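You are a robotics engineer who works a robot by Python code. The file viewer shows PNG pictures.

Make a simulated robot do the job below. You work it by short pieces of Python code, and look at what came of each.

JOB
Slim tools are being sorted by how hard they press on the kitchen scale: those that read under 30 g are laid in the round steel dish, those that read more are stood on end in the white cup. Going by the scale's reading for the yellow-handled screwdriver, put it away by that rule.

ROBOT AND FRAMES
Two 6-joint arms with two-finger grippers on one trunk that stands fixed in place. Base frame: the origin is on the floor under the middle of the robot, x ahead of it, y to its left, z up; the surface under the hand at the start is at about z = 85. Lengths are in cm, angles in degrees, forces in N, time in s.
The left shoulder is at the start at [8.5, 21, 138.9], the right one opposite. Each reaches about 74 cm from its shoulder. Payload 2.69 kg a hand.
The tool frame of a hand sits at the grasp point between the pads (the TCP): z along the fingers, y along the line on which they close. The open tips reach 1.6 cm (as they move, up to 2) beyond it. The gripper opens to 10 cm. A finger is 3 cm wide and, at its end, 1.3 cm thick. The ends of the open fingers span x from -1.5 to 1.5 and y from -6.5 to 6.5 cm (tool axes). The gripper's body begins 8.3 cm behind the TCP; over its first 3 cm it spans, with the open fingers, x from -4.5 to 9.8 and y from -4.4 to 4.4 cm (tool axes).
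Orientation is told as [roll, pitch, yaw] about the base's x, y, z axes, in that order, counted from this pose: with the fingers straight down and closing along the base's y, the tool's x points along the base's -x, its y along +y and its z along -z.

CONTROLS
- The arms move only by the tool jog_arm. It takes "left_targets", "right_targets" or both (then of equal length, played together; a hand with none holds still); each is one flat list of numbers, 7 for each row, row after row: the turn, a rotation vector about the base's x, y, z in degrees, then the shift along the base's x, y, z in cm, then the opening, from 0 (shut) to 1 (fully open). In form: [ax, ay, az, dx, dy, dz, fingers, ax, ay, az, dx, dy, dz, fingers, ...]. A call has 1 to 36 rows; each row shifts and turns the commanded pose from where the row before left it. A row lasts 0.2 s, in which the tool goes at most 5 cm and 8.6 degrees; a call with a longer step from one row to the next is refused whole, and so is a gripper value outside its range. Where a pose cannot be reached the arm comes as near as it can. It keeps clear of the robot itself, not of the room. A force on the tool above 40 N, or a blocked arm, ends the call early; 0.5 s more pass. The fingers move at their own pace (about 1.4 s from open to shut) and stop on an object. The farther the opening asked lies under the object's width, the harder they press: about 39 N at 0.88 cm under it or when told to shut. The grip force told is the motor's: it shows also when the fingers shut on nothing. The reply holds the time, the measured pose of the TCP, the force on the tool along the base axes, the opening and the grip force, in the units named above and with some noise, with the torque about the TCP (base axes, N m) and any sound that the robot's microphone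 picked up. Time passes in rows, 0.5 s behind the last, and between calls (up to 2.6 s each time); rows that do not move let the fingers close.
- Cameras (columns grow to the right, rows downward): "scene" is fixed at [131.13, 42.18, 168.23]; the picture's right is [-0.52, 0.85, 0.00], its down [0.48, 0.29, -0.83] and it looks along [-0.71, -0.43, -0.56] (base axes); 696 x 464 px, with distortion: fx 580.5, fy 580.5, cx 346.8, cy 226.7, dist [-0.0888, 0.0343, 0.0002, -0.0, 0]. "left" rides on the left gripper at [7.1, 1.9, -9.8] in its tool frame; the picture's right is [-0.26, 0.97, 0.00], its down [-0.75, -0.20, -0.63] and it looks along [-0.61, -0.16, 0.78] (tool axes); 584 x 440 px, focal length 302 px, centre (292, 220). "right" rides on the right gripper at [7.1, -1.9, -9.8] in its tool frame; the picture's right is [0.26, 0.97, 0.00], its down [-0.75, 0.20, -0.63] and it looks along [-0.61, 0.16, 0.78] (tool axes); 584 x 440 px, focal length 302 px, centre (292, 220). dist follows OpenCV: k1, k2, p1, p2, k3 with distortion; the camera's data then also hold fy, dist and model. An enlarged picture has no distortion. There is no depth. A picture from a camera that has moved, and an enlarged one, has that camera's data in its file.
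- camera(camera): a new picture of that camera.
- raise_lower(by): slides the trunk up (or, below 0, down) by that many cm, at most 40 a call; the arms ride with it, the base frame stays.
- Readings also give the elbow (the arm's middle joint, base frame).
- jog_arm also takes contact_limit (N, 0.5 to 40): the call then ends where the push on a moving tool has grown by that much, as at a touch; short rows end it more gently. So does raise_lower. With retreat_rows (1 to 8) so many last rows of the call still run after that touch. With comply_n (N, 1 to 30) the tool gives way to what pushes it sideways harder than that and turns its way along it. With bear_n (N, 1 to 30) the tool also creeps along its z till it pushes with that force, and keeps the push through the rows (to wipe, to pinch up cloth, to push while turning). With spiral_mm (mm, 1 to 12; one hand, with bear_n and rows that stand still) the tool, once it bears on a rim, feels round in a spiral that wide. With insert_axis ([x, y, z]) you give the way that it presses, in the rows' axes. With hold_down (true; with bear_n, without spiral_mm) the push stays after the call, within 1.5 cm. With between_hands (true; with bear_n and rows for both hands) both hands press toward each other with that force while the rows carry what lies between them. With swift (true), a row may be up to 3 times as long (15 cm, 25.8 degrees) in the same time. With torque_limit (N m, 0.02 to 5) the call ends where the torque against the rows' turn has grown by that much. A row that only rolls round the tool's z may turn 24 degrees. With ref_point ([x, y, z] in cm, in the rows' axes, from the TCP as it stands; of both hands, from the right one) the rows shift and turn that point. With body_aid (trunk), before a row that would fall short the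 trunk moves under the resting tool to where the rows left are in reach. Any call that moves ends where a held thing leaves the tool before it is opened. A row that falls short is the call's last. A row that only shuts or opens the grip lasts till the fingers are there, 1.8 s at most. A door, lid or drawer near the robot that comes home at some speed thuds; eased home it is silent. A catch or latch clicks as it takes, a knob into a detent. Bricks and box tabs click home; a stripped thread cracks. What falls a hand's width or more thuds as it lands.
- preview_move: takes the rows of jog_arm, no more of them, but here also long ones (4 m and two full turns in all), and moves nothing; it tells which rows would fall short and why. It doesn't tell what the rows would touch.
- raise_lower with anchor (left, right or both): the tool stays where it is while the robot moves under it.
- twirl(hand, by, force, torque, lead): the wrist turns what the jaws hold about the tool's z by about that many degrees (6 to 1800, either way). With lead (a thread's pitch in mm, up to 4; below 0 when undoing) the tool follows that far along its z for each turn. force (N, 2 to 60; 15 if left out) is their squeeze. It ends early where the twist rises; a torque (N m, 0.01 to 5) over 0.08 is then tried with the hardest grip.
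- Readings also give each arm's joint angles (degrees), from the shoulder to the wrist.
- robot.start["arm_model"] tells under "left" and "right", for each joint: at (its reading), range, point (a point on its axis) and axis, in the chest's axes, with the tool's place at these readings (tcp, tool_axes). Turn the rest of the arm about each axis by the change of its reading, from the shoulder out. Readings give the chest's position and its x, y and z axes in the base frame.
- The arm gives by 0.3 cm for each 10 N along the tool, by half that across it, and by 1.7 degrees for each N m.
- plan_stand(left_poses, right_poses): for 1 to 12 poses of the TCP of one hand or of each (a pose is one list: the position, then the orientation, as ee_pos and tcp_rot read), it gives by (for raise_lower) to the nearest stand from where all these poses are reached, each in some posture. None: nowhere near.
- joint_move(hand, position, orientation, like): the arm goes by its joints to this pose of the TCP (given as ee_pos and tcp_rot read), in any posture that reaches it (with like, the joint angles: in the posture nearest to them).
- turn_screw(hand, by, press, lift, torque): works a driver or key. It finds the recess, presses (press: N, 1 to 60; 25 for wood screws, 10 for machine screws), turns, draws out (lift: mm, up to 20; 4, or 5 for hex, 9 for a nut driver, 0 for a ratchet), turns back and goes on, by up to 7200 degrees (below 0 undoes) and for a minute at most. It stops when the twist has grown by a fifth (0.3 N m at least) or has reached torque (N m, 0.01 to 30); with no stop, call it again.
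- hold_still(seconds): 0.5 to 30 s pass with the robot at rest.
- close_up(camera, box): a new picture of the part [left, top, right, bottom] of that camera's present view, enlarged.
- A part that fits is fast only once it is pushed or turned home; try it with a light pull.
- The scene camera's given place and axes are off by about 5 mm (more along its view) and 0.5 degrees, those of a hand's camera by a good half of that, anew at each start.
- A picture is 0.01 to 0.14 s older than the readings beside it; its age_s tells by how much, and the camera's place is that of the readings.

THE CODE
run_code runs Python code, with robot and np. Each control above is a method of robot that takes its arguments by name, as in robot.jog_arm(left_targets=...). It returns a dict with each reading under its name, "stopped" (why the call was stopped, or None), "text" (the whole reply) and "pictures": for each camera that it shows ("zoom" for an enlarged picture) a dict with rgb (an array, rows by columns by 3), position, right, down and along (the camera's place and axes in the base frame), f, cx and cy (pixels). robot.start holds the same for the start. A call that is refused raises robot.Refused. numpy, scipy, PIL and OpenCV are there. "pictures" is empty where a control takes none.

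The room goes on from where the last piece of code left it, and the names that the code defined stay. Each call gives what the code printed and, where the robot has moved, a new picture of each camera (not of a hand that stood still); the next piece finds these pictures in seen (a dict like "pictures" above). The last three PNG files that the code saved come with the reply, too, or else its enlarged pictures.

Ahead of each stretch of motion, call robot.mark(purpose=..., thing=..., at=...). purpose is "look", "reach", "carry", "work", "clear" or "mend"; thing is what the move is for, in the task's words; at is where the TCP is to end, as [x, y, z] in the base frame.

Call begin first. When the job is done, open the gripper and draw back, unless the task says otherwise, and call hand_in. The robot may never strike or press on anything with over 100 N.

Request:
begin()

```text
The code runs in /workdir/runs/start0.
clock: 0.0
left_ee_pos: [56.19, 21.26, 109.5]
left_tcp_rot: [0.0, 0.1, 0.1]
left_force: [-0.5, 0.2, -0.2]
left_wrist_torque: [-0.04, 0.02, 0.02]
left_opening: 10.02
left_grip_force: 0.0
left_joint angles: [52.8, 6.6, 0.0, 63.2, 11.6, -113.5, 13.3]
left_elbow: [32.62, 20.28, 123.24]
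right_ee_pos: [56.18, -21.23, 109.39]
right_tcp_rot: [0.0, 0.0, -0.1]
right_force: [0.5, 0.3, 0.0]
right_wrist_torque: [-0.04, -0.05, 0.02]
right_opening: 10.01
right_grip_force: 0.0
right_joint angles: [52.8, 6.5, 0.0, 63.1, 11.5, -113.4, 13.2]
right_elbow: [32.7, -20.33, 123.04]
trunk travel left (down, up): [-94.0, 0.0]
chest position: [0.02, 0.04, 138.23]
chest axes: [[1.0, 0.0, -0.0002], [0.0, 1.0, 0.0], [0.0002, 0.0, 1.0]]
at 0 s; pictures: scene, right, left
```

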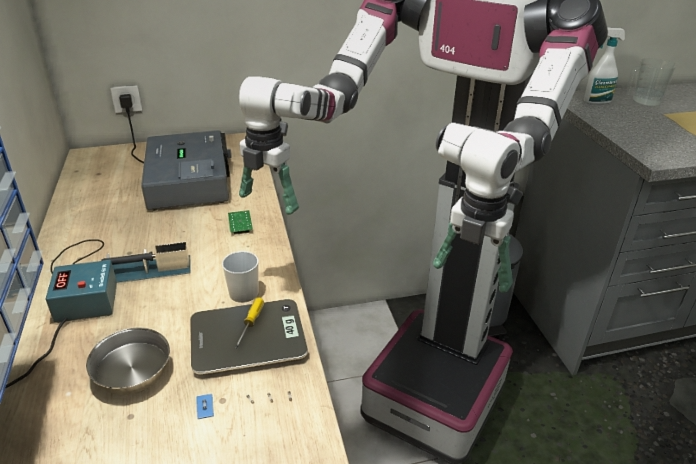

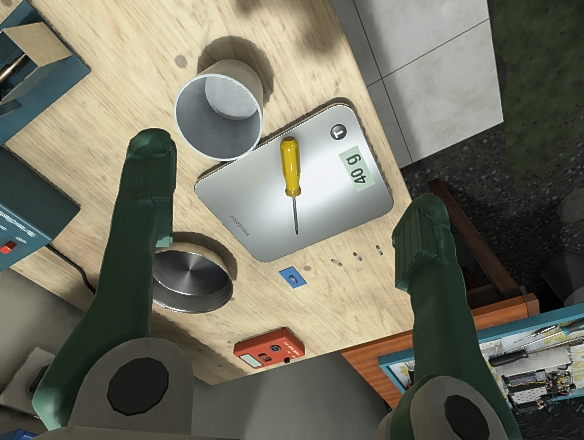

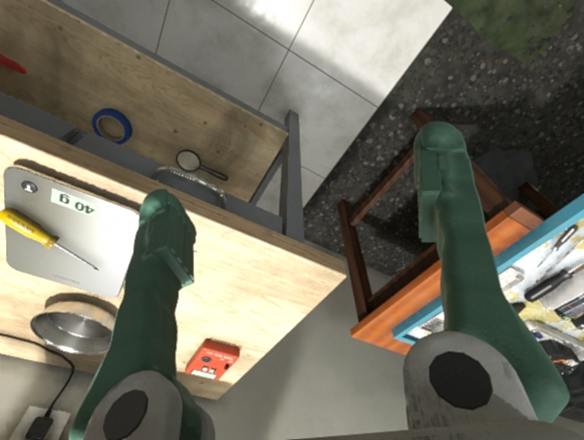

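```python
from PIL import Image
import cv2
print(robot.start.keys())
for k,p in robot.start['pictures'].items():
    print(k,{a:b for a,b in p.items() if a!='rgb'})
z1=robot.close_up(camera='scene',box=[175,240,325,390])
z2=robot.close_up(camera='right',box=[230,100,400,270])
z3=robot.close_up(camera='right',box=[160,30,300,170])
for z in (z1,z2,z3):
    print(z['text']); print({a:b for a,b in z['pictures']['zoom'].items() if a!='rgb'}, z['pictures']['zoom']['rgb'].shape)
print(robot.start['arm_model'])
```

```text
dict_keys(['stopped', 'text', 'clock', 'left_ee_pos', 'left_tcp_rot', 'left_force', 'left_wrist_torque', 'left_opening', 'left_grip_force', 'left_joint angles', 'left_elbow', 'right_ee_pos', 'right_tcp_rot', 'right_force', 'right_wrist_torque', 'right_opening', 'right_grip_force', 'right_joint angles', 'right_elbow', 'trunk travel left (down, up)', 'chest position', 'chest axes', 'pictures', 'arm_model'])
scene {'position': array([131.13,  42.18, 168.23]), 'right': array([-0.5194,  0.8545,  0.    ]), 'down': array([ 0.4818,  0.2928, -0.8259]), 'along': array([-0.7058, -0.429 , -0.5638]), 'f': 580.5, 'cx': 346.8, 'cy': 226.7, 'fy': 580.5, 'dist': array([-0.0888,  0.0343,  0.0002, -0.    ,  0.    ]), 'model': 'radial', 'age_s': 0.119}
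right {'position': array([ 49.12, -23.2 , 119.17]), 'right': array([-2.573e-01,  9.663e-01,  2.000e-04]), 'down': array([0.7507, 0.1998, 0.6297]), 'along': array([ 0.6084,  0.1622, -0.7769]), 'f': 302.4, 'cx': 292.0, 'cy': 220.0, 'age_s': 0.11}
left {'position': array([ 49.2 ,  23.18, 119.42]), 'right': array([ 0.2571,  0.9663, -0.001 ]), 'down': array([ 0.7507, -0.1991,  0.6299]), 'along': array([ 0.6086, -0.1627, -0.7766]), 'f': 302.4, 'cx': 292.0, 'cy': 220.0, 'age_s': 0.137}
3.02 times; it has an f, cx and cy of its own
{'position': array([131.13,  42.18, 168.23]), 'right': array([-0.5194,  0.8545,  0.    ]), 'down': array([ 0.4818,  0.2928, -0.8259]), 'along': array([-0.7058, -0.429 , -0.5638]), 'f': 1752.6, 'cx': 643.9, 'cy': -40.3, 'age_s': 0.119} (460, 696, 3)
2.59 times; it has an f, cx and cy of its own
{'position': array([ 49.12, -23.2 , 119.17]), 'right': array([-2.573e-01,  9.663e-01,  2.000e-04]), 'down': array([0.7507, 0.1998, 0.6297]), 'along': array([ 0.6084,  0.1622, -0.7769]), 'f': 782.6, 'cx': 232.5, 'cy': 310.6, 'age_s': 0.11} (440, 584, 3)
3.14 times; it has an f, cx and cy of its own
{'position': array([ 49.12, -23.2 , 119.17]), 'right': array([-2.573e-01,  9.663e-01,  2.000e-04]), 'down': array([0.7507, 0.1998, 0.6297]), 'along': array([ 0.6084,  0.1622, -0.7769]), 'f': 950.3, 'cx': 486.9, 'cy': 597.1, 'age_s': 0.11} (440, 584, 3)
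{'left': {'at': [52.8, 6.56, 0.0, 63.17, 11.59, -113.46, 13.33], 'range': [[-66.0, 170.0], [-23.0, 147.0], [0.0, 0.0], [2.0, 144.0], [-164.0, 164.0], [-115.0, 115.0], [-172.0, 172.0]], 'point': [[6.97, 14.8, 0.01], [8.48, 21.0, 0.72], [15.24, 21.0, -4.64], [32.67, 20.34, -15.07], [40.56, 19.04, -14.55], [56.16, 21.21, -8.17], [56.16, 21.21, -13.67]], 'axis': [[0.0001, -0.9553, -0.2955], [0.6044, -0.2354, 0.7611], [0.0, 0.0, 0.0], [-0.1469, -0.9719, -0.1839], [-0.8928, 0.2104, -0.3984], [-0.2295, -0.9733, 0.0004], [-0.0002, 0.0005, 1.0]], 'slides': [False, False, False, False, False, False, False], 'tcp': [56.16, 21.2, -28.67], 'tool_axes': [[-1.0, -0.001, -0.0002], [-0.001, 1.0, -0.0005], [0.0002, -0.0005, -1.0]]}, 'right': {'at': [52.78, 6.53, 0.0, 63.09, 11.52, -113.37, 13.24], 'range': [[-66.0, 170.0], [-23.0, 147.0], [0.0, 0.0], [2.0, 144.0], [-164.0, 164.0], [-115.0, 115.0], [-172.0, 172.0]], 'point': [[6.97, -14.8, 0.01], [8.48, -21.0, 0.72], [15.23, -20.99, -4.65], [32.66, -20.32, -15.08], [40.56, -19.03, -14.57], [56.16, -21.2, -8.22], [56.16, -21.2, -13.72]], 'axis': [[-0.0001, -0.9553, 0.2955], [-0.6047, -0.2353, -0.7609], [0.0, 0.0, 0.0], [0.1473, -0.9719, 0.1835], [0.8935, 0.2103, 0.3967], [0.2291, -0.9734, 0.0002], [0.0002, -0.0001, -1.0]], 'slides': [False, False, False, False, False, False, False], 'tcp': [56.16, -21.21, -28.72], 'tool_axes': [[-1.0, 0.0, -0.0002], [0.0, 1.0, -0.0001], [0.0002, -0.0001, -1.0]]}}
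at 0 s; pictures: 002_zoom.png, 003_zoom.png, 004_zoom.png
```

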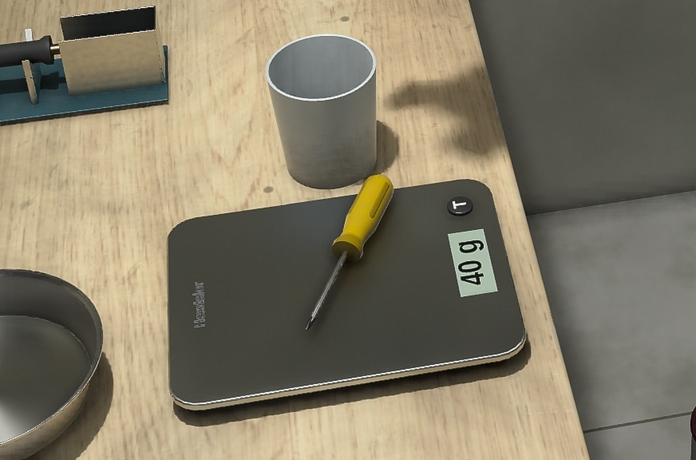

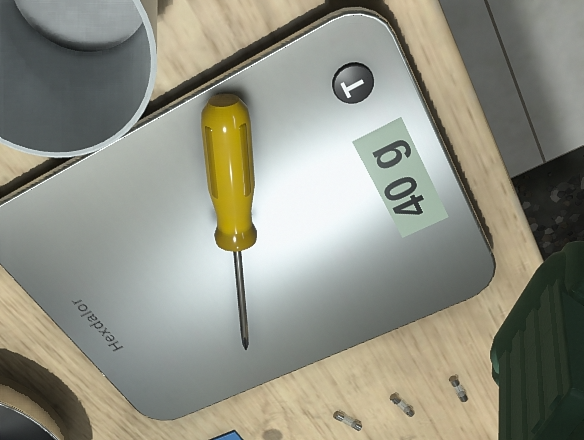

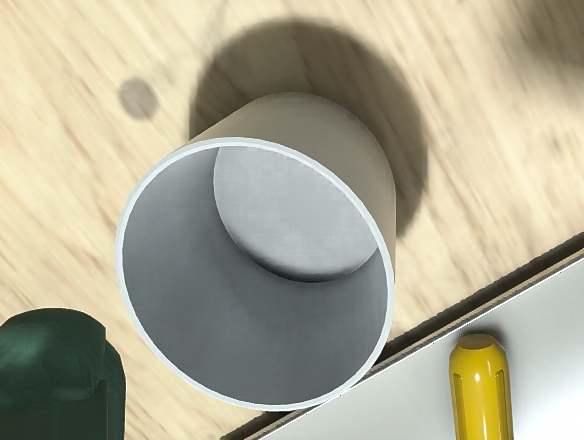

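```python
def ray(p,u,v):
    x=(u-p['cx'])/p['f']; y=(v-p['cy'])/p.get('fy',p['f'])
    if 'dist' in p:
        K=np.array([[p['f'],0,p['cx']],[0,p['fy'],p['cy']],[0,0,1.]])
        x,y=cv2.undistortPoints(np.array([[[u,v]]],float),K,np.array(p['dist']))[0,0]
    d=p['along']+x*p['right']+y*p['down']; return np.array(p['position']),d/np.linalg.norm(d)
def tri(*rs):
    A=np.zeros((3,3));b=np.zeros(3)
    for o,d in rs:
        M=np.eye(3)-np.outer(d,d);A+=M;b+=M@o
    X=np.linalg.solve(A,b)
    return X.round(2),[round(float(np.linalg.norm(np.cross(X-o,d))),2) for o,d in rs]
def onz(p,u,v,z):
    o,d=ray(p,u,v); return o+d*(z-o[2])/d[2]
def proj(p,X):
    r=np.array(X)-p['position']; z=r@p['along']
    return np.array([p['cx']+p['f']*(r@p['right'])/z, p['cy']+p['f']*(r@p['down'])/z])
S=z1['pictures']['zoom'];R=z2['pictures']['zoom'];C=z3['pictures']['zoom']
z4=robot.close_up(camera='left',box=[0,160,150,310]);L=z4['pictures']['zoom']
z5=robot.close_up(camera='scene',box=[205,280,290,355]);S2=z5['pictures']['zoom']
z6=robot.close_up(camera='scene',box=[200,240,285,310]);S3=z6['pictures']['zoom']
print('tip',tri(ray(S,307,329),ray(R,246,350)))
print('neck',tri(ray(S,346,253),ray(R,237,250)))
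print('butt',tri(ray(S,381,179),ray(R,223,99)))
print('T',tri(ray(S,460,205),ray(R,353,82)))
print('disp',tri(ray(S,448,233),ray(R,353,140)),tri(ray(S,484,229),ray(R,402,118)),tri(ray(S,498,291),ray(R,448,217)),tri(ray(S,460,297),ray(R,402,237)))
```

```text
tip (array([ 76.17, -15.45,  87.95]), [0.21, 0.21])
neck (array([ 69.83, -17.59,  88.15]), [0.15, 0.15])
butt (array([ 62.74, -20.22,  87.96]), [0.25, 0.25])
T (array([ 61.03, -14.87,  86.82]), [0.23, 0.23])
disp (array([ 63.64, -13.92,  86.78]), [0.26, 0.26]) (array([ 62.05, -12.15,  86.75]), [0.21, 0.21]) (array([66.3 , -7.99, 86.75]), [0.23, 0.23]) (array([67.99, -9.73, 86.74]), [0.27, 0.27])
at 0 s; pictures: 005_zoom.png, 006_zoom.png, 007_zoom.png
```

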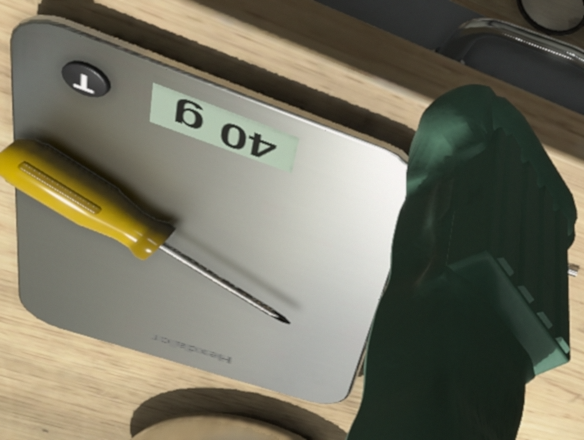

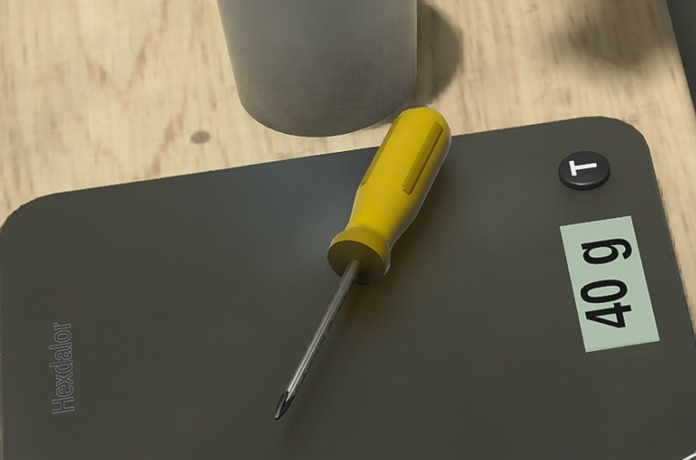

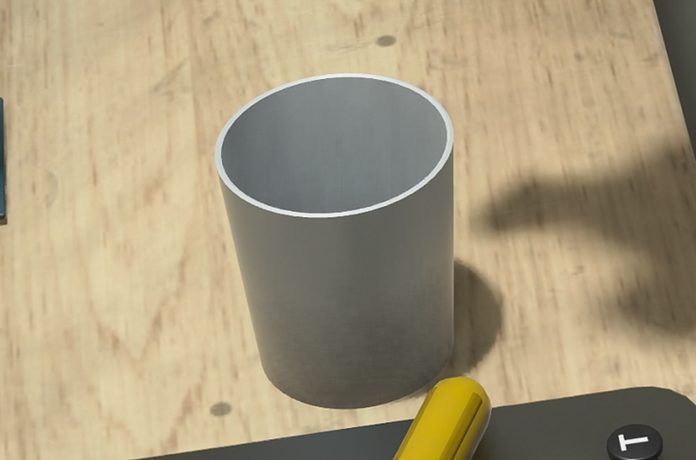

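```python
from scipy.optimize import least_squares
print('tip',tri(ray(S2,277,418),ray(R,246,350),ray(L,290,323)),tri(ray(R,246,350),ray(L,290,323)))
print('neck',tri(ray(S2,356,263),ray(R,237,249),ray(L,160,245)),tri(ray(R,237,249),ray(L,160,245)))
print('T',tri(ray(S2,584,168),ray(R,353,82),ray(L,85,80)),tri(ray(R,353,82),ray(L,85,80)))
print('disp',tri(ray(R,353,140),ray(L,149,125)),tri(ray(R,402,118),ray(L,153,83)),tri(ray(R,448,217),ray(L,299,138)),tri(ray(R,402,237),ray(L,292,172)))
print('knot',tri(ray(S3,220,409),ray(C,139,97)))
ps=[(216,155),(453,135),(345,73),(320,218),(248,200),(420,184),(260,97),(420,92)]
pc=[(115,255),(228,137),(394,295),(285,411),(160,158),(340,190),(165,365),(365,372)]
def res(q):
    return [np.linalg.norm(onz(p,u,v,q[2])[:2]-q[:2])-q[3] for p,pts in((S3,ps),(C,pc)) for u,v in pts]
o=least_squares(res,[62,-28,94,4]);print(o.x,np.round(o.fun,2))
print([onz(S3,u,v,85).round(2) for u,v in[(262,365),(350,408),(430,385),(453,345)]])
print([onz(C,u,v,85.4).round(2) for u,v in[(214,180),(320,282),(250,255),(375,255)]])
for u,v in [(223,94),(202,130),(249,125),(208,190),(254,188),(218,225),(252,222),(215,238),(257,236),(246,350)]: print((u,v),onz(R,u,v,88).round(2))
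```

```text
tip (array([ 76.19, -15.41,  87.76]), [0.3, 0.18, 0.18]) (array([ 76.12, -15.24,  87.72]), [0.06, 0.06])
neck (array([ 69.65, -17.65,  87.95]), [0.24, 0.22, 0.27]) (array([ 69.55, -17.48,  87.99]), [0.2, 0.2])
T (array([ 61.  , -14.87,  86.77]), [0.25, 0.21, 0.06]) (array([ 60.9 , -14.7 ,  86.85]), [0.02, 0.02])
disp (array([ 63.54, -13.74,  86.87]), [0.1, 0.1]) (array([ 61.86, -12.01,  86.81]), [0.03, 0.03]) (array([66.12, -7.82, 86.75]), [0.03, 0.03]) (array([67.81, -9.5 , 86.68]), [0.04, 0.04])
knot (array([ 60.39, -34.11,  78.76]), [0.1, 0.1])
[ 60.36379654 -26.94986451  93.45605165   3.76225257] [ 0.1  -0.09  0.05  0.03 -0.   -0.18  0.08 -0.19 -0.14  0.11  0.19  0.
  0.05  0.01 -0.14  0.1 ]
[array([ 62.96, -29.16,  85.  ]), array([ 63.09, -25.29,  85.  ]), array([ 60.84, -23.76,  85.  ]), array([ 58.87, -24.37,  85.  ])]
[array([ 60.43, -29.71,  85.4 ]), array([ 62.98, -25.73,  85.4 ]), array([ 62.66, -28.27,  85.4 ]), array([ 61.52, -23.99,  85.4 ])]
(223, 94) [ 62.35 -20.08  88.  ]
(202, 130) [ 64.17 -20.55  88.  ]
(249, 125) [ 63.42 -18.65  88.  ]
(208, 190) [ 66.98 -19.59  88.  ]
(254, 188) [ 66.34 -17.59  88.  ]
(218, 225) [ 68.69 -18.69  88.  ]
(252, 222) [ 68.12 -17.19  88.  ]
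(215, 238) [ 69.44 -18.65  88.  ]
(257, 236) [ 68.81 -16.74  88.  ]
(246, 350) [ 75.96 -15.3   88.  ]
at 0 s; pictures: none, as the robot has not moved
```

```python
from scipy.spatial.transform import Rotation as Rot
M=robot.start['arm_model']['right']
def fk(q,tr=0):
    Rm=np.eye(3);t=np.zeros(3);pts=[]
    for i in range(7):
        p=np.array(M['point'][i]);a=np.array(M['axis'][i])
        pts.append(Rm@p+t)
        if np.linalg.norm(a)<.5: continue
        r=Rot.from_rotvec(a/np.linalg.norm(a)*np.radians(q[i]-M['at'][i])).as_matrix()
        t=t+Rm@(p-r@p);Rm=Rm@r
    off=np.array([0.02,0.04,138.23+tr])
    return Rm@np.array(M['tcp'])+t+off, Rm@np.array(M['tool_axes']).T, np.array(pts)+off
idx=[0,1,3,4,5,6]
lo=np.array([M['range'][i][0] for i in idx]);hi=np.array([M['range'][i][1] for i in idx])
def ik(P,Rm,tr,q0):
    def f(x):
        q=np.zeros(7);q[idx]=x;p,r,_=fk(q,tr)
        return np.r_[p-P,Rot.from_matrix(r@Rm.T).as_rotvec()*30]
    o=least_squares(f,np.clip(np.array(q0,float)[idx],lo+.01,hi-.01),bounds=(lo,hi))
    q=np.zeros(7);q[idx]=o.x;return q,np.linalg.norm(o.fun)
R0=np.diag([-1.,1,-1])
def ori(r,p,y): return Rot.from_euler('xyz',[r,p,y],degrees=True).as_matrix()@R0
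def rpy(Rm): return Rot.from_matrix(Rm@R0.T).as_euler('xyz',degrees=True)
butt=np.array([62.45,-20.05,87.85]);yaw=19.2
d=np.array([np.cos(np.radians(yaw)),np.sin(np.radians(yaw)),0])
for al in (10,12,15,18):
  for tr in (-18,-22,-26,-30):
    Rg=ori(0,-al,yaw);Pg=butt+3.8*d-1.35*Rg[:,2]
    q,e=ik(Pg,Rg,tr,M['at']);print(al,tr,q.round(0),round(e,2),fk(q,tr)[2][3].round(0))
P0=robot.start['pictures']
print('table edge',[onz(P0['scene'],u,v,85).round(1) for u,v in[(348,462),(308,310),(270,170)]])
print('grey box',[onz(P0['scene'],u,v,85).round(1) for u,v in[(146,211),(230,203)]],[onz(P0['scene'],u,v,92).round(1) for u,v in[(143,183),(227,177),(222,131)]])
print('pcb',onz(P0['scene'],240,222,85.5))
for z in(0,60,75,85):print('stand',z,[onz(P0['left'],u,v,z).round(0) for u,v in[(345,205),(420,115),(352,335),(515,200),(395,330)]])
a=robot.close_up(camera='right',box=[370,180,490,320]);b=robot.close_up(camera='scene',box=[225,120,320,220]);c=robot.close_up(camera='scene',box=[420,190,530,300])
```

```text
10 -18 [ 73.   7.   0.  15.  15. -74. -10.] 1.63 [ 37. -17. 114.]
10 -22 [ 77.   8.   0.  15.  16. -79. -10.] 0.96 [ 37. -17. 113.]
10 -26 [ 81.   9.   0.  16.  17. -83. -10.] 0.55 [ 37. -17. 111.]
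10 -30 [ 84.  11.   0.  16.  18. -88. -10.] 0.37 [ 38. -17. 109.]
12 -18 [ 72.   7.   0.  15.  16. -72. -11.] 1.07 [ 37. -18. 114.]
12 -22 [ 76.   8.   0.  15.  17. -77. -11.] 0.39 [ 37. -18. 112.]
12 -26 [ 78.   9.   0.  20.  18. -84. -10.] 0.0 [ 37. -18. 110.]
12 -30 [ 79.  11.   0.  27.  18. -92.  -8.] 0.0 [ 37. -18. 106.]
15 -18 [ 72.   7.   0.  15.  17. -70. -11.] 0.24 [ 37. -18. 114.]
15 -22 [ 69.   8.   0.  32.  16. -83.  -9.] 0.0 [ 36. -19. 109.]
15 -26 [ 70.   9.   0.  39.  17. -91.  -7.] 0.0 [ 36. -19. 105.]
15 -30 [ 73.  11.   0.  41.  18. -97.  -6.] 0.0 [ 37. -19. 103.]
18 -18 [ 63.   7.   0.  33.  15. -76.  -9.] 0.0 [ 35. -19. 110.]
18 -22 [ 63.   8.   0.  42.  16. -85.  -8.] 0.0 [ 35. -20. 106.]
18 -26 [ 65.   9.   0.  48.  17. -92.  -6.] 0.0 [ 36. -20. 103.]
18 -30 [ 69.  11.   0.  50.  18. -98.  -5.] 0.0 [ 36. -20. 101.]
table edge [array([84.2, 13.9, 85. ]), array([ 57.8, -12. ,  85. ]), array([ 13.2, -56.2,  85. ])]
grey box [array([ 48.5, -71. ,  85. ]), array([ 33.7, -54.2,  85. ])] [array([ 46.2, -72.7,  92. ]), array([ 32.2, -55.5,  92. ]), array([ 10.8, -76.2,  92. ])]
pcb [ 39.96750365 -45.29837957  85.5       ]
stand 0 [array([140.,  26.,  -0.]), array([104.,  61.,   0.]), array([259.,  13.,   0.]), array([158., 105.,   0.]), array([260.,  44.,   0.])]
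stand 60 [array([95., 24., 60.]), array([76., 42., 60.]), array([154.,  18.,  60.]), array([104.,  64.,  60.]), array([154.,  33.,  60.])]
stand 75 [array([83., 24., 75.]), array([70., 37., 75.]), array([127.,  19.,  75.]), array([90., 54., 75.]), array([128.,  31.,  75.])]
stand 85 [array([75., 24., 85.]), array([65., 34., 85.]), array([110.,  20.,  85.]), array([81., 47., 85.]), array([110.,  29.,  85.])]
at 0 s; pictures: 008_zoom.png, 009_zoom.png, 010_zoom.png
```

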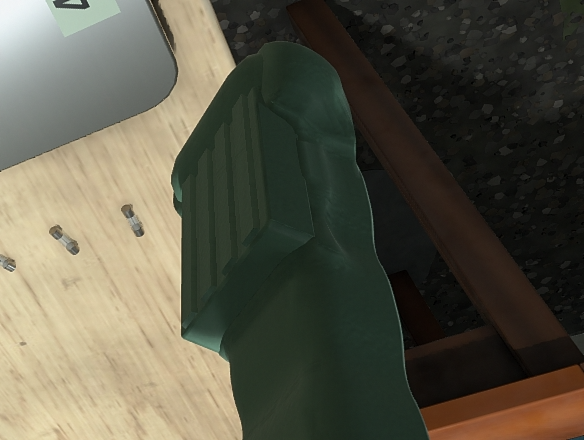

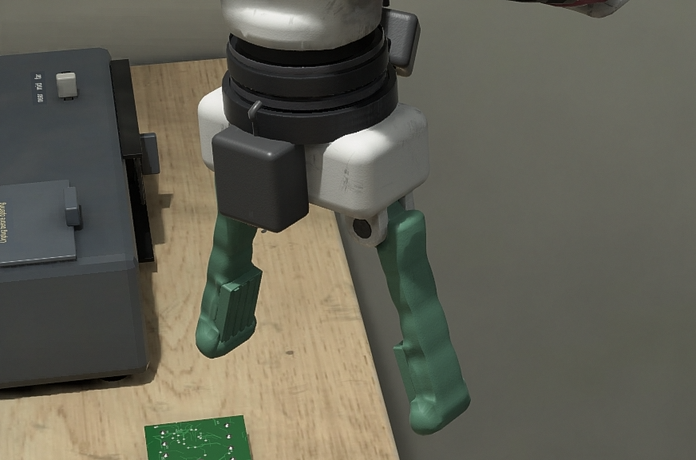

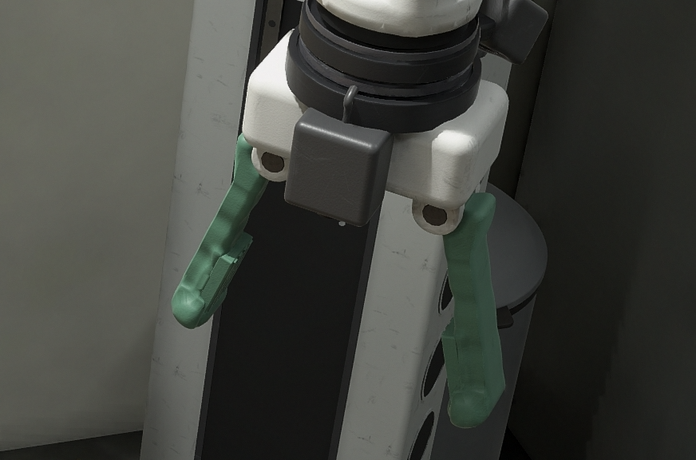

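```python
B=b['pictures']['zoom'];A=a['pictures']['zoom']
T0=np.array(robot.start['right_ee_pos'])
def onax(p,u,v,ax,val):
    o,dd=ray(p,u,v); return o+dd*(val-o[ax])/dd[ax]
print('cam',proj(B,P0['right']['position']))
for u,v,x in[(228,287,1.1),(219,345,1.1),(262,268,-1.1),(250,327,-1.1),(208,358,1),(364,228,1.6),(425,434,1)]:
    print((u,v),(onax(B,u,v,0,T0[0]+x)-T0).round(2))
for u,v,x in[(182,337,1.1),(182,205,1.1),(268,225,-1.1),(255,85,-1.1),(280,42,-1.1),(313,235,-1.1)]:
    print((u,v),(onax(A,u,v,0,T0[0]+x)-T0).round(2))
al=15;Rg=ori(0,-al,yaw);Pg=butt+3.8*d-1.2*Rg[:,2]
tip=butt+14.45*d;tipT=Rg.T@(tip-Pg)
cup=np.array([60.35,-26.9])
for tr in(-22,-26):
  qg,_=ik(Pg,Rg,tr,M['at'])
  for yw in(-60,-75,-90,-105,-120,-135):
    out=[]
    for zt in(96,85.8):
        Rf=ori(0,90-al,yw);Pf=np.r_[cup,zt]-Rf@tipT
        best=min((ik(Pf,Rf,tr,[60,30,0,50,s,-80,w]) for s in(-60,0,60) for w in (-90,0,90)),key=lambda r:r[1]*100+np.abs(r[0]-qg).sum()*.01)
        pts=fk(best[0],tr)[2]
        print(tr,yw,zt,best[0].round(0),round(best[1],2),'elb',pts[3].round(0),'wr',pts[5].round(0))
```

```text
cam [379.55441299  67.19803863]
(228, 287) [ 1.1  -4.54  2.18]
(219, 345) [ 1.1  -5.44 -0.99]
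(262, 268) [-1.1  -4.47  2.07]
(250, 327) [-1.1  -5.53 -1.23]
(208, 358) [ 1.   -6.27 -1.97]
(364, 228) [1.6  3.56 7.57]
(425, 434) [ 1.    5.48 -1.98]
(182, 337) [1.1  4.39 2.22]
(182, 205) [ 1.1   5.14 -0.35]
(268, 225) [-1.1   4.24  2.42]
(255, 85) [-1.1   5.11 -0.44]
(280, 42) [-1.1   6.01 -1.81]
(313, 235) [-1.1   4.78  2.44]
-22 -60 96 [  62.   40.    0.   45.  111. -115.  102.] 13.67 elb [ 33. -35. 111.] wr [ 57. -41. 113.]
-22 -60 85.8 [  63.   34.    0.   28.   93. -115.   80.] 13.84 elb [ 34. -32. 110.] wr [ 57. -41. 105.]
-22 -75 96 [  68.   42.    0.   31.  105. -115.   98.] 8.25 elb [ 34. -34. 114.] wr [ 57. -44. 113.]
-22 -75 85.8 [  63.   38.    0.   25.   97. -115.   84.] 9.24 elb [ 34. -33. 111.] wr [ 56. -44. 105.]
-22 -90 96 [  70.   44.    0.   24.  102. -110.   97.] 3.91 elb [ 34. -35. 115.] wr [ 56. -46. 113.]
-22 -90 85.8 [  61.   40.    0.   24.  100. -105.   87.] 5.35 elb [ 33. -34. 110.] wr [ 55. -46. 104.]
-22 -105 96 [  76.   44.    0.   10.   97. -102.   92.] 0.0 elb [ 34. -34. 118.] wr [ 55. -47. 112.]
-22 -105 85.8 [ 59.  41.   0.  24. 102. -96.  90.] 1.21 elb [ 33. -35. 110.] wr [ 54. -47. 102.]
-22 -120 96 [ 41.  51.   0.  77. 108. -72. 130.] 0.0 elb [ 26. -41. 106.] wr [ 50. -45. 112.]
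-22 -120 85.8 [ 36.  43.   0.  67. 107. -72. 114.] 0.0 elb [ 26. -39. 102.] wr [ 50. -45. 102.]
-22 -135 96 [ 33.  47.   0.  69. -77.  59. -59.] 0.0 elb [ 24. -41. 102.] wr [ 46. -42. 112.]
-22 -135 85.8 [ 24.  42.   0.  91.  90. -53. 136.] 0.0 elb [ 21. -39.  98.] wr [ 46. -42. 102.]
-26 -60 96 [  64.   42.    0.   47.  115. -115.  108.] 13.7 elb [ 33. -35. 108.] wr [ 57. -41. 112.]
-26 -60 85.8 [  62.   37.    0.   37.  101. -115.   90.] 13.73 elb [ 34. -33. 106.] wr [ 57. -41. 104.]
-26 -75 96 [  70.   44.    0.   34.  108. -115.  104.] 8.26 elb [ 34. -35. 111.] wr [ 57. -44. 112.]
-26 -75 85.8 [  66.   39.    0.   26.   99. -115.   89.] 8.63 elb [ 34. -34. 108.] wr [ 57. -44. 104.]
-26 -90 96 [  74.   45.    0.   24.  103. -111.  101.] 3.72 elb [ 34. -35. 113.] wr [ 56. -46. 113.]
-26 -90 85.8 [  65.   41.    0.   24.  101. -107.   91.] 4.62 elb [ 34. -35. 108.] wr [ 55. -46. 103.]
-26 -105 96 [ 64.  48.   0.  42. 108. -98. 114.] 0.0 elb [ 32. -37. 110.] wr [ 55. -47. 112.]
-26 -105 85.8 [ 63.  42.   0.  24. 103. -98.  94.] 0.41 elb [ 33. -35. 108.] wr [ 55. -47. 102.]
-26 -120 96 [ 45.  53.   0.  79. 108. -73. 135.] 0.0 elb [ 27. -41. 104.] wr [ 50. -45. 112.]
-26 -120 85.8 [ 37.  46.   0.  72. 107. -72. 121.] 0.0 elb [ 26. -40.  99.] wr [ 50. -45. 102.]
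-26 -135 96 [ 37.  50.   0.  71. -77.  61. -53.] 0.0 elb [ 25. -41. 101.] wr [ 46. -42. 112.]
-26 -135 85.8 [ 26.  45.   0.  95.  89. -53. 144.] 0.0 elb [ 21. -40.  96.] wr [ 46. -42. 102.]
at 0 s; pictures: none, as the robot has not moved
```

```python
from scipy.spatial.transform import Slerp
def rows_from(poses,P,Rm):
    out=[]
    for p,r,g in poses:
        out+=list(np.degrees(Rot.from_matrix(r@Rm.T).as_rotvec()))+list(np.array(p)-P)+[g];P=np.array(p);Rm=r
    return [float(x) for x in out]
def line(P,Rm,g0,P1,R1,g1,n,smooth=True):
    sl=Slerp([0,1],Rot.from_matrix([Rm,R1]));o=[]
    for i in range(1,n+1):
        t=i/n;s=t*t*(3-2*t) if smooth else t
        o.append((P+(np.array(P1)-P)*s,sl(s).as_matrix(),g0+(g1-g0)*t))
    return o
def show(r):
    print({k:r[k] for k in r if k.startswith('right') or k in('stopped','clock','chest position')}); 
cP=np.array(robot.start['right_ee_pos']);cR=ori(*robot.start['right_tcp_rot'])
Pg=butt+3.7*d-1.25*Rg[:,2];print(Pg)
P1=np.r_[Pg[:2],110.5]
rows=rows_from(line(cP,cR,1,P1,Rg,.48,7),cP,cR)
print(robot.preview_move(right_targets=rows)['text'])
robot.mark(purpose='reach',thing='yellow-handled screwdriver',at=[float(x) for x in Pg])
r=robot.jog_arm(right_targets=rows);show(r)
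if not r['stopped'] and np.linalg.norm(np.array(r['right_ee_pos'])-P1)<.6:
    r=robot.raise_lower(by=-16);print(r['text'])
```

```text
[ 65.63866433 -18.9395896   89.05740728]
every row is in reach
{'stopped': None, 'clock': 1.9, 'right_ee_pos': [65.55, -18.94, 110.65], 'right_tcp_rot': [0.0, -15.0, 19.5], 'right_force': [0.3, 0.7, -0.7], 'right_wrist_torque': [-0.03, 0.03, -0.02], 'right_opening': 4.8, 'right_grip_force': 0.1, 'right_joint angles': [67.9, 7.8, 0.0, 32.3, 15.8, -82.8, -8.6], 'right_elbow': [35.88, -18.71, 130.1], "right joints allow a turn about the tool's z of": [180.0, -160.0], 'chest position': [0.01, 0.03, 138.23]}
clock: 4.4
left_ee_pos: [56.24, 21.21, 93.53]
left_tcp_rot: [0.0, 0.1, 0.1]
left_force: [-0.6, -0.4, 0.1]
left_wrist_torque: [0.0, 0.01, 0.0]
left_opening: 10.02
left_grip_force: 0.1
left_joint angles: [52.9, 6.6, 0.0, 62.9, 11.6, -113.3, 13.3]
left_elbow: [32.77, 20.47, 107.13]
right_ee_pos: [65.74, -18.84, 94.68]
right_tcp_rot: [-0.1, -15.1, 19.5]
right_force: [0.3, 0.3, 0.5]
right_wrist_torque: [0.0, 0.0, 0.03]
right_opening: 4.8
right_grip_force: 0.0
right_joint angles: [68.4, 7.9, 0.0, 31.3, 15.9, -82.2, -8.8]
right_elbow: [35.99, -19.03, 114.62]
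trunk travel left (down, up): [-78.0, 16.0]
chest position: [0.03, -0.04, 122.31]
chest axes: [[1.0, 0.0, 0.0002], [0.0, 1.0, -0.0001], [-0.0002, 0.0001, 1.0]]
at 4 s; pictures: scene, right, left
```

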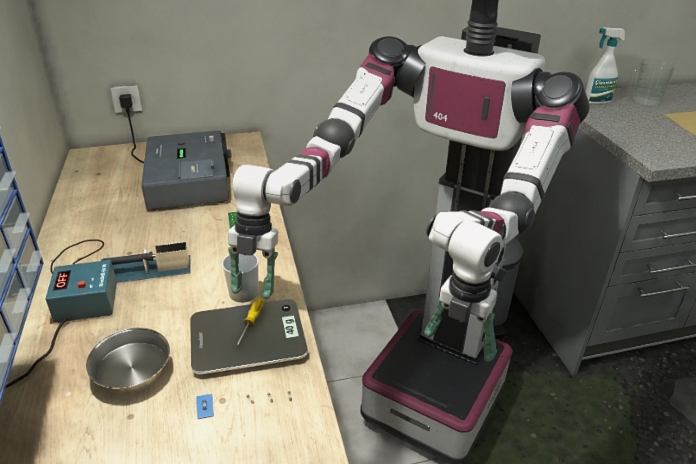

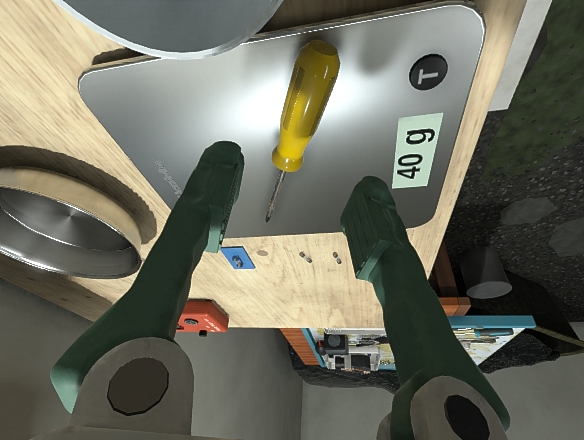

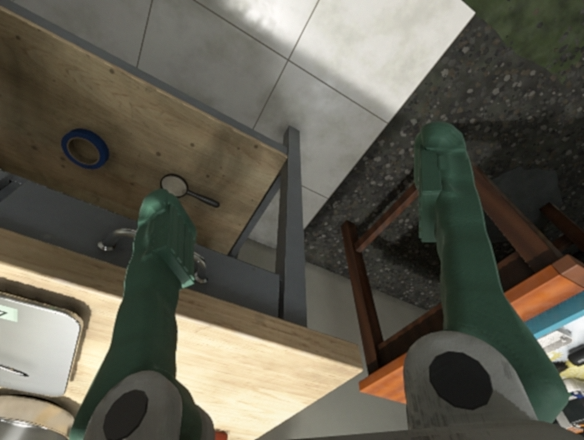

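```python
H=seen['right'];print({k:v for k,v in H.items() if k!='rgb'})
for nm,(u,v),z in[('tip',(267,222),87.85),('neck',(286,166),87.85),('butt',(321,44),87.85),('l',(292,75),87.85),('r',(332,87),87.85),('T',(428,72),86.9),('d1',(398,118),86.78),('d2',(442,113),86.78),('d3',(428,186),86.78),('d4',(392,188),86.78)]:
    print(nm,onz(H,u,v,z).round(2))
print(tri(ray(H,398,118),ray(L,149,125),ray(R,353,140)),tri(ray(H,428,186),ray(L,299,138),ray(R,448,217)))
ph=[(60,15),(120,42),(185,56),(235,47),(265,25),(282,2)]
def res(q):
    return [np.linalg.norm(onz(p,u,v,q[2])[:2]-q[:2])-q[3] for p,pts in((S3,ps),(C,pc),(H,ph)) for u,v in pts]
o=least_squares(res,[62,-28,94,4]);print(o.x,np.round(o.fun,2))
e1=robot.close_up(camera='right',box=[190,20,450,240]);e2=robot.close_up(camera='scene',box=[205,225,305,350])
E=e2['pictures']['zoom'];print(proj(E,r['right_ee_pos']))
print(proj(H,r['right_ee_pos']))
```

```text
{'position': array([ 57.37, -23.79, 102.45]), 'right': array([-0.5553,  0.8289, -0.0673]), 'down': array([0.463 , 0.3754, 0.803 ]), 'along': array([ 0.6908,  0.4148, -0.5922]), 'f': 302.4, 'cx': 292.0, 'cy': 220.0, 'age_s': 0.118}
tip [ 75.95 -15.03  87.85]
neck [ 69.68 -17.2   87.85]
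butt [ 62.41 -20.01  87.85]
l [ 64.37 -20.28  87.85]
r [ 63.7  -18.29  87.85]
T [ 60.65 -14.54  86.9 ]
d1 [ 63.38 -13.56  86.78]
d2 [ 61.7  -11.85  86.78]
d3 [65.92 -7.4  86.78]
d4 [67.63 -9.25 86.78]
(array([ 63.45, -13.69,  86.92]), [0.13, 0.16, 0.08]) (array([65.97, -7.72, 86.92]), [0.2, 0.06, 0.2])
[ 60.33112148 -26.90386009  93.45205087   3.77151378] [ 0.15 -0.15  0.05  0.02  0.02 -0.23  0.11 -0.23 -0.1   0.08  0.13  0.01
  0.05 -0.05 -0.09  0.06  0.02 -0.23 -0.14  0.09  0.2   0.24]
[346.90542398 217.67200141]
[291.4678612  207.70208633]
at 4 s; pictures: 015_zoom.png, 016_zoom.png
```

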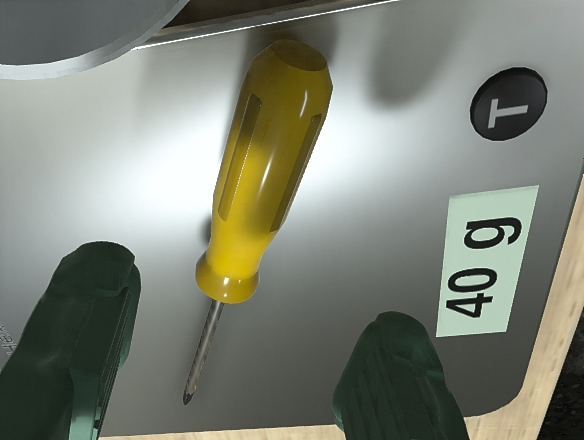

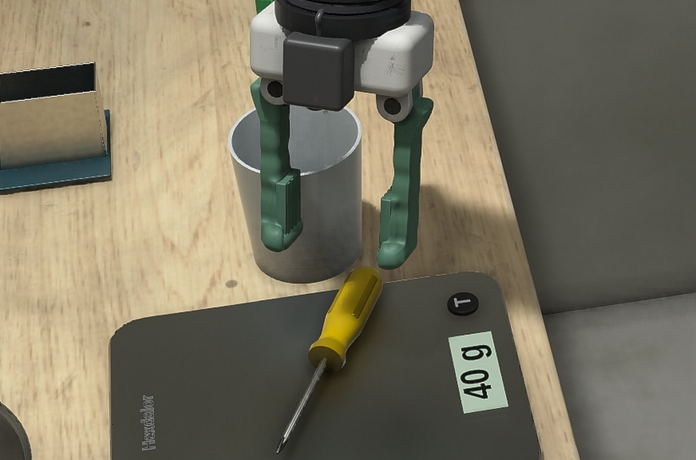

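```python
r=robot.raise_lower(by=-5.6,contact_limit=3);show(r)
e2=robot.close_up(camera='scene',box=[205,250,305,350]);e1=robot.close_up(camera='right',box=[170,80,450,290])
```

```text
{'stopped': None, 'clock': 8.3, 'right_ee_pos': [65.68, -18.92, 89.15], 'right_tcp_rot': [-0.1, -15.0, 19.5], 'right_force': [0.5, -0.1, -0.2], 'right_wrist_torque': [-0.02, 0.05, 0.01], 'right_opening': 4.8, 'right_grip_force': 0.0, 'right_joint angles': [68.3, 7.8, 0.0, 31.2, 15.8, -82.0, -8.8], 'right_elbow': [36.17, -18.46, 108.79], 'chest position': [0.0, 0.02, 116.84]}
at 8 s; pictures: scene, right, left, 018_zoom.png, 019_zoom.png
```

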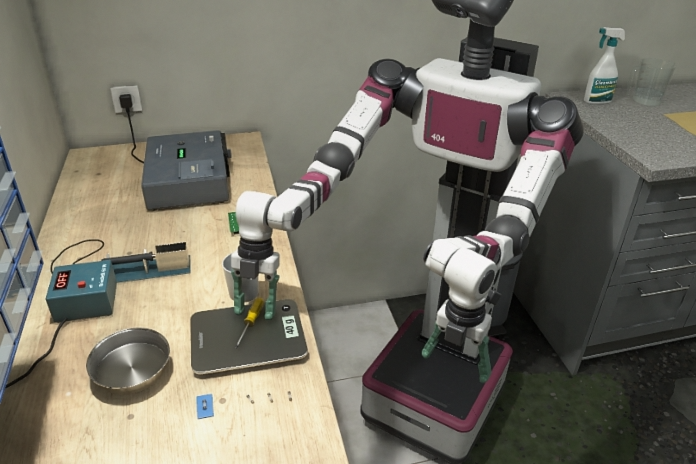

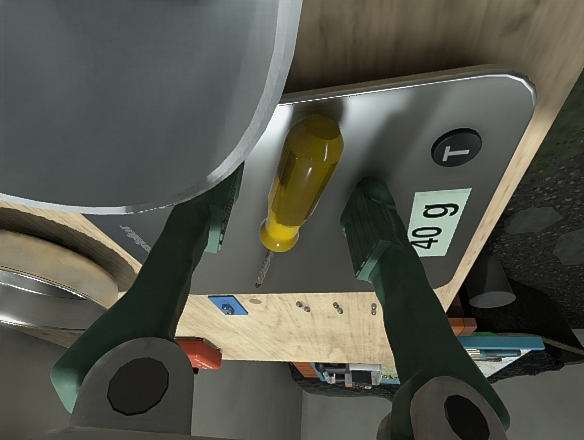

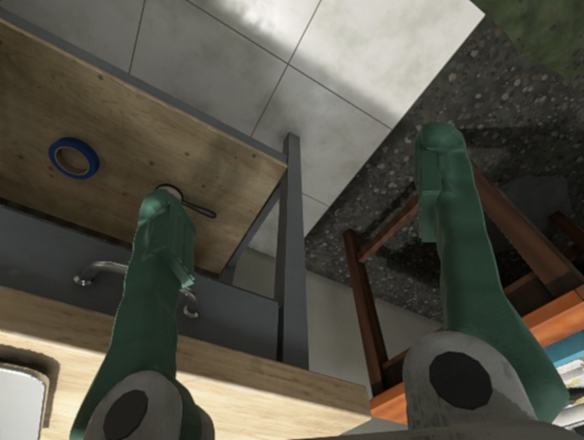

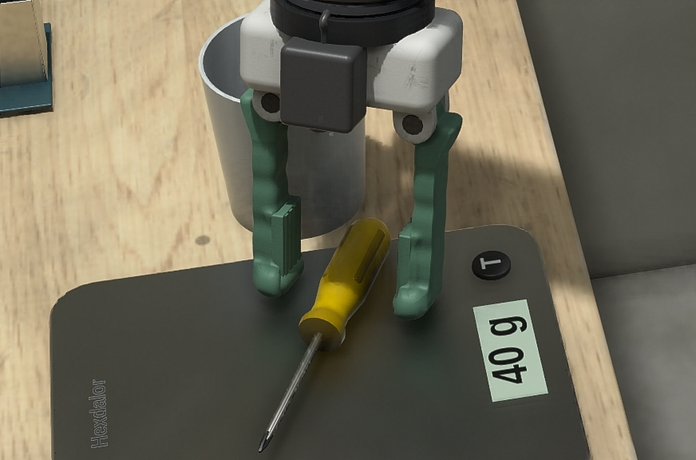

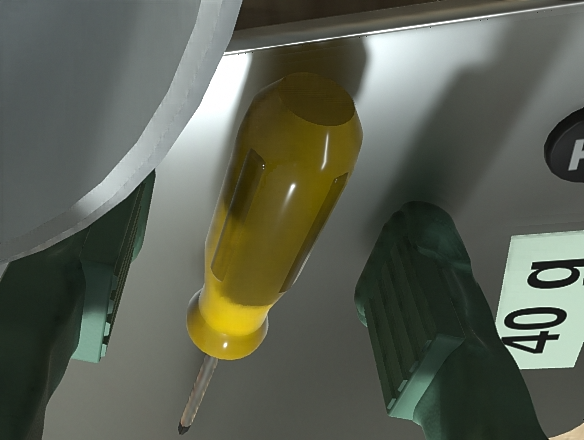

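```python
G=.14
r=robot.jog_arm(right_targets=[0,0,0,0,0,0,G]);show(r)
e2=robot.close_up(camera='scene',box=[205,250,305,350]);e1=robot.close_up(camera='right',box=[170,80,450,290])
```

```text
{'stopped': None, 'clock': 10.1, 'right_ee_pos': [65.61, -18.92, 89.04], 'right_tcp_rot': [-0.1, -15.0, 19.5], 'right_force': [0.9, 0.3, -0.4], 'right_mean force': [-0.22, 0.1, 0.07], 'right_wrist_torque': [0.01, 0.02, -0.02], 'right_opening': 2.19, 'right_grip_force': 23.6, 'right_joint angles': [68.2, 7.8, 0.0, 31.2, 15.8, -82.0, -8.8], 'right_elbow': [36.12, -18.72, 108.93], "right joints allow a turn about the tool's z of": [180.0, -160.0], 'chest position': [0.0, 0.03, 116.84]}
at 10 s; pictures: scene, right, 022_zoom.png, 023_zoom.png
```

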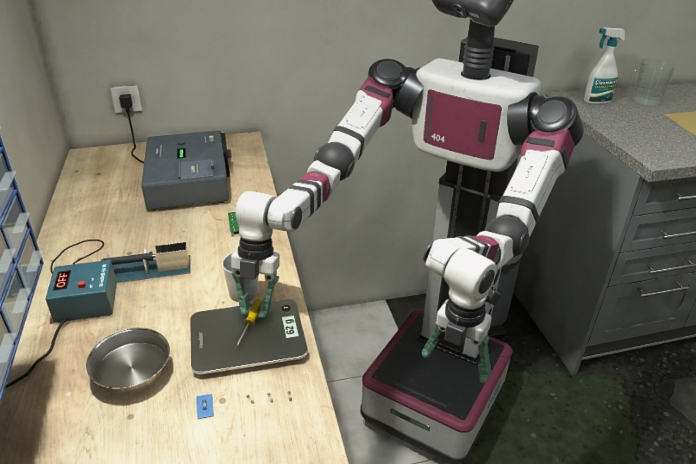

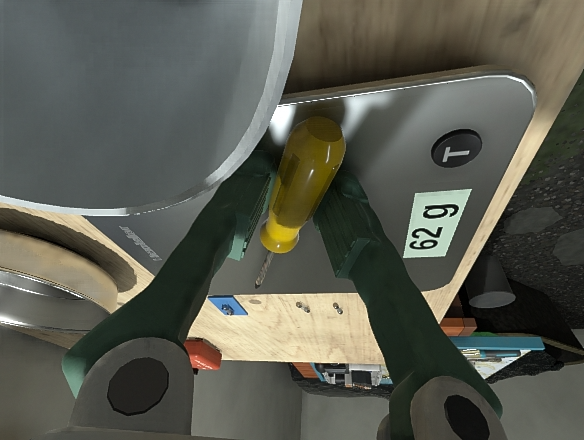

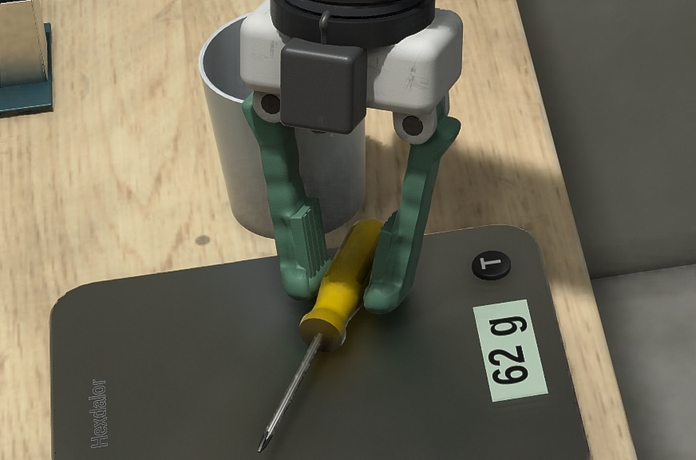

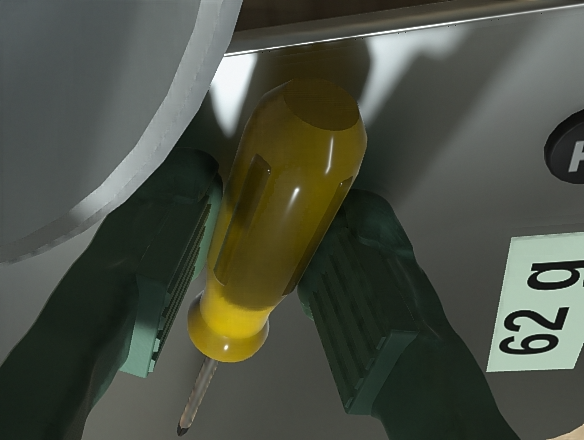

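```python
cP=np.array([65.64,-18.93,89.08]);cR=Rg.copy()
H=seen['right']
tipW=onz(H,257,289,87.87);print(tipW, onz(H,324,130,87.87))
tipW=np.array([76.05,-15.2,87.85]);tipT=cR.T@(tipW-cP);buttT=cR.T@(np.array([62.43,-20.03,87.87])-cP);print(tipT,buttT)
cup=np.array([60.3,-26.85]);tr=-21.4
for yw in(-115,-122,-130):
    Rf=ori(0,64,yw);u=np.array([np.cos(np.radians(yw+180)),np.sin(np.radians(yw+180))])
    Pa=np.r_[cup-.3*u,95.5]-Rf@tipT;Pb=np.r_[cup+.8*u,85.4]-Rf@tipT
    sl=Slerp([0,1],Rot.from_matrix([cR,Rf]));N=28;poses=[]
    def ramp(t,a=.2):
        t=np.clip(t,0,1);v=1/(1-a)
        return v*t*t/(2*a) if t<a else (1-v*(1-t)**2/(2*a) if t>1-a else v*(t-a/2))
    for i in range(1,N+1):
        s=ramp((i-4)/(N-4));sz=ramp(i/16,.3)
        p=np.r_[cP[:2]+(Pa[:2]-cP[:2])*s,cP[2]+(Pa[2]-cP[2])*sz]
        poses.append((p,sl(s).as_matrix(),G))
    q=np.array(r['right_joint angles']);print(yw,np.degrees(Rot.from_matrix(Rf@cR.T).magnitude()))
    for i,(p,Rm,g) in enumerate(poses+[(Pb,Rf,G)]):
        q,e=ik(p,Rm,tr,q)
        if i%2==0 or i==N-1:print(i,q.round(0),round(e,2),(p+Rm@tipT).round(1))
```

```text
[ 76.1686431 -14.9575702  87.87     ] [ 62.52809064 -19.70276529  87.87      ]
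[-10.36250355   0.09902207   4.05001416] [3.59075197 0.01684793 0.29054509]
-115 145.0538476324143
0 [ 68.   8.   0.  31.  16. -82.  -9.] 0.0 [ 76.  -15.2  88. ]
2 [ 68.   8.   0.  34.  16. -85.  -8.] 0.0 [ 76.  -15.2  89.3]
4 [ 69.   9.   0.  38.  17. -90.  -7.] 0.0 [ 76.1 -15.3  91.9]
6 [ 74.  12.   0.  35.  21. -94.  -2.] 0.0 [ 76.  -16.4  94.7]
8 [ 84.  16.   0.  18.  28. -93.   4.] 0.16 [ 75.7 -18.6  97. ]
10 [ 86.  20.   0.  20.  36. -99.  16.] 0.99 [ 74.9 -21.1  98.9]
12 [  87.   24.    0.   22.   44. -104.   30.] 1.56 [ 73.6 -23.3 100.1]
14 [  86.   28.    0.   23.   53. -107.   43.] 1.7 [ 72.  -25.1 100. ]
16 [  83.   31.    0.   24.   61. -107.   56.] 1.39 [ 69.9 -26.5  98.8]
18 [  81.   34.    0.   25.   68. -105.   68.] 0.7 [ 67.7 -27.4  97.6]
20 [  85.   36.    0.   11.   72. -101.   72.] 0.0 [ 65.3 -27.8  96.6]
22 [ 87.  38.   0.   2.  76. -97.  79.] 0.79 [ 63.  -27.8  95.9]
24 [ 85.  40.   0.   2.  80. -95.  88.] 2.11 [ 61.1 -27.4  95.6]
26 [ 84.  41.   0.   2.  82. -94.  93.] 2.85 [ 60.3 -27.2  95.5]
27 [ 84.  41.   0.   2.  83. -94.  93.] 2.94 [ 60.2 -27.1  95.5]
28 [ 73.  36.   0.   2.  87. -86.  84.] 1.7 [ 60.6 -26.1  85.4]
-122 150.29830212191018
0 [ 68.   8.   0.  31.  16. -82.  -9.] 0.0 [ 76.  -15.2  88. ]
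2 [ 68.   8.   0.  34.  16. -85.  -8.] 0.0 [ 76.  -15.2  89.3]
4 [ 69.   9.   0.  38.  17. -90.  -7.] 0.0 [ 76.1 -15.3  91.9]
6 [ 73.  12.   0.  36.  21. -95.  -2.] 0.0 [ 76.  -16.5  94.7]
8 [ 83.  16.   0.  20.  29. -93.   5.] 0.0 [ 75.8 -18.7  97.1]
10 [ 86.  20.   0.  20.  37. -99.  17.] 0.66 [ 75.  -21.3  99. ]
12 [  86.   24.    0.   22.   45. -103.   31.] 1.04 [ 73.7 -23.6 100.3]
14 [  85.   28.    0.   23.   54. -105.   45.] 0.97 [ 72.  -25.5 100.2]
16 [  83.   31.    0.   24.   62. -104.   58.] 0.44 [ 69.9 -26.9  98.9]
18 [ 88.  34.   0.   8.  65. -98.  61.] 0.0 [ 67.6 -27.8  97.7]
20 [ 89.  36.   0.   2.  70. -95.  70.] 0.84 [ 65.2 -28.1  96.6]
22 [ 86.  39.   0.   2.  76. -93.  81.] 2.36 [ 62.9 -27.9  95.9]
24 [ 85.  40.   0.   2.  80. -91.  91.] 3.84 [ 61.1 -27.5  95.6]
26 [ 84.  41.   0.   2.  82. -89.  96.] 4.64 [ 60.2 -27.1  95.5]
27 [ 84.  41.   0.   2.  82. -89.  96.] 4.74 [ 60.1 -27.1  95.5]
28 [ 73.  36.   0.   2.  88. -81.  87.] 3.34 [ 60.7 -26.2  85.4]
-130 156.35158231825054
0 [ 68.   8.   0.  31.  16. -82.  -9.] 0.0 [ 76.  -15.2  88. ]
2 [ 68.   8.   0.  34.  16. -85.  -8.] 0.0 [ 76.  -15.2  89.3]
4 [ 69.   9.   0.  38.  17. -90.  -7.] 0.0 [ 76.1 -15.3  91.9]
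6 [ 73.  12.   0.  37.  22. -95.  -1.] 0.0 [ 76.1 -16.5  94.8]
8 [ 79.  16.   0.  30.  30. -97.   8.] 0.0 [ 75.8 -18.9  97.2]
10 [ 86.  20.   0.  20.  38. -98.  18.] 0.25 [ 75.  -21.6  99.2]
12 [  86.   25.    0.   22.   46. -101.   33.] 0.4 [ 73.7 -23.9 100.5]
14 [  85.   29.    0.   23.   55. -103.   47.] 0.09 [ 72.  -25.9 100.3]
16 [ 92.  31.   0.   3.  58. -95.  50.] 0.0 [ 69.9 -27.3  99.1]
18 [ 91.  34.   0.   2.  65. -93.  61.] 1.01 [ 67.5 -28.1  97.8]
20 [ 88.  37.   0.   2.  71. -91.  73.] 2.46 [ 65.1 -28.4  96.7]
22 [ 86.  39.   0.   2.  76. -89.  84.] 4.2 [ 62.8 -28.1  95.9]
24 [ 84.  40.   0.   2.  80. -86.  94.] 5.82 [ 61.  -27.5  95.6]
26 [ 84.  41.   0.   2.  81. -84.  99.] 6.68 [ 60.2 -27.1  95.5]
27 [ 84.  41.   0.   2.  82. -84. 100.] 6.79 [ 60.1 -27.1  95.5]
28 [ 72.  36.   0.   2.  88. -76.  89.] 5.22 [ 60.8 -26.2  85.4]
at 10 s; pictures: none, as the robot has not moved
```

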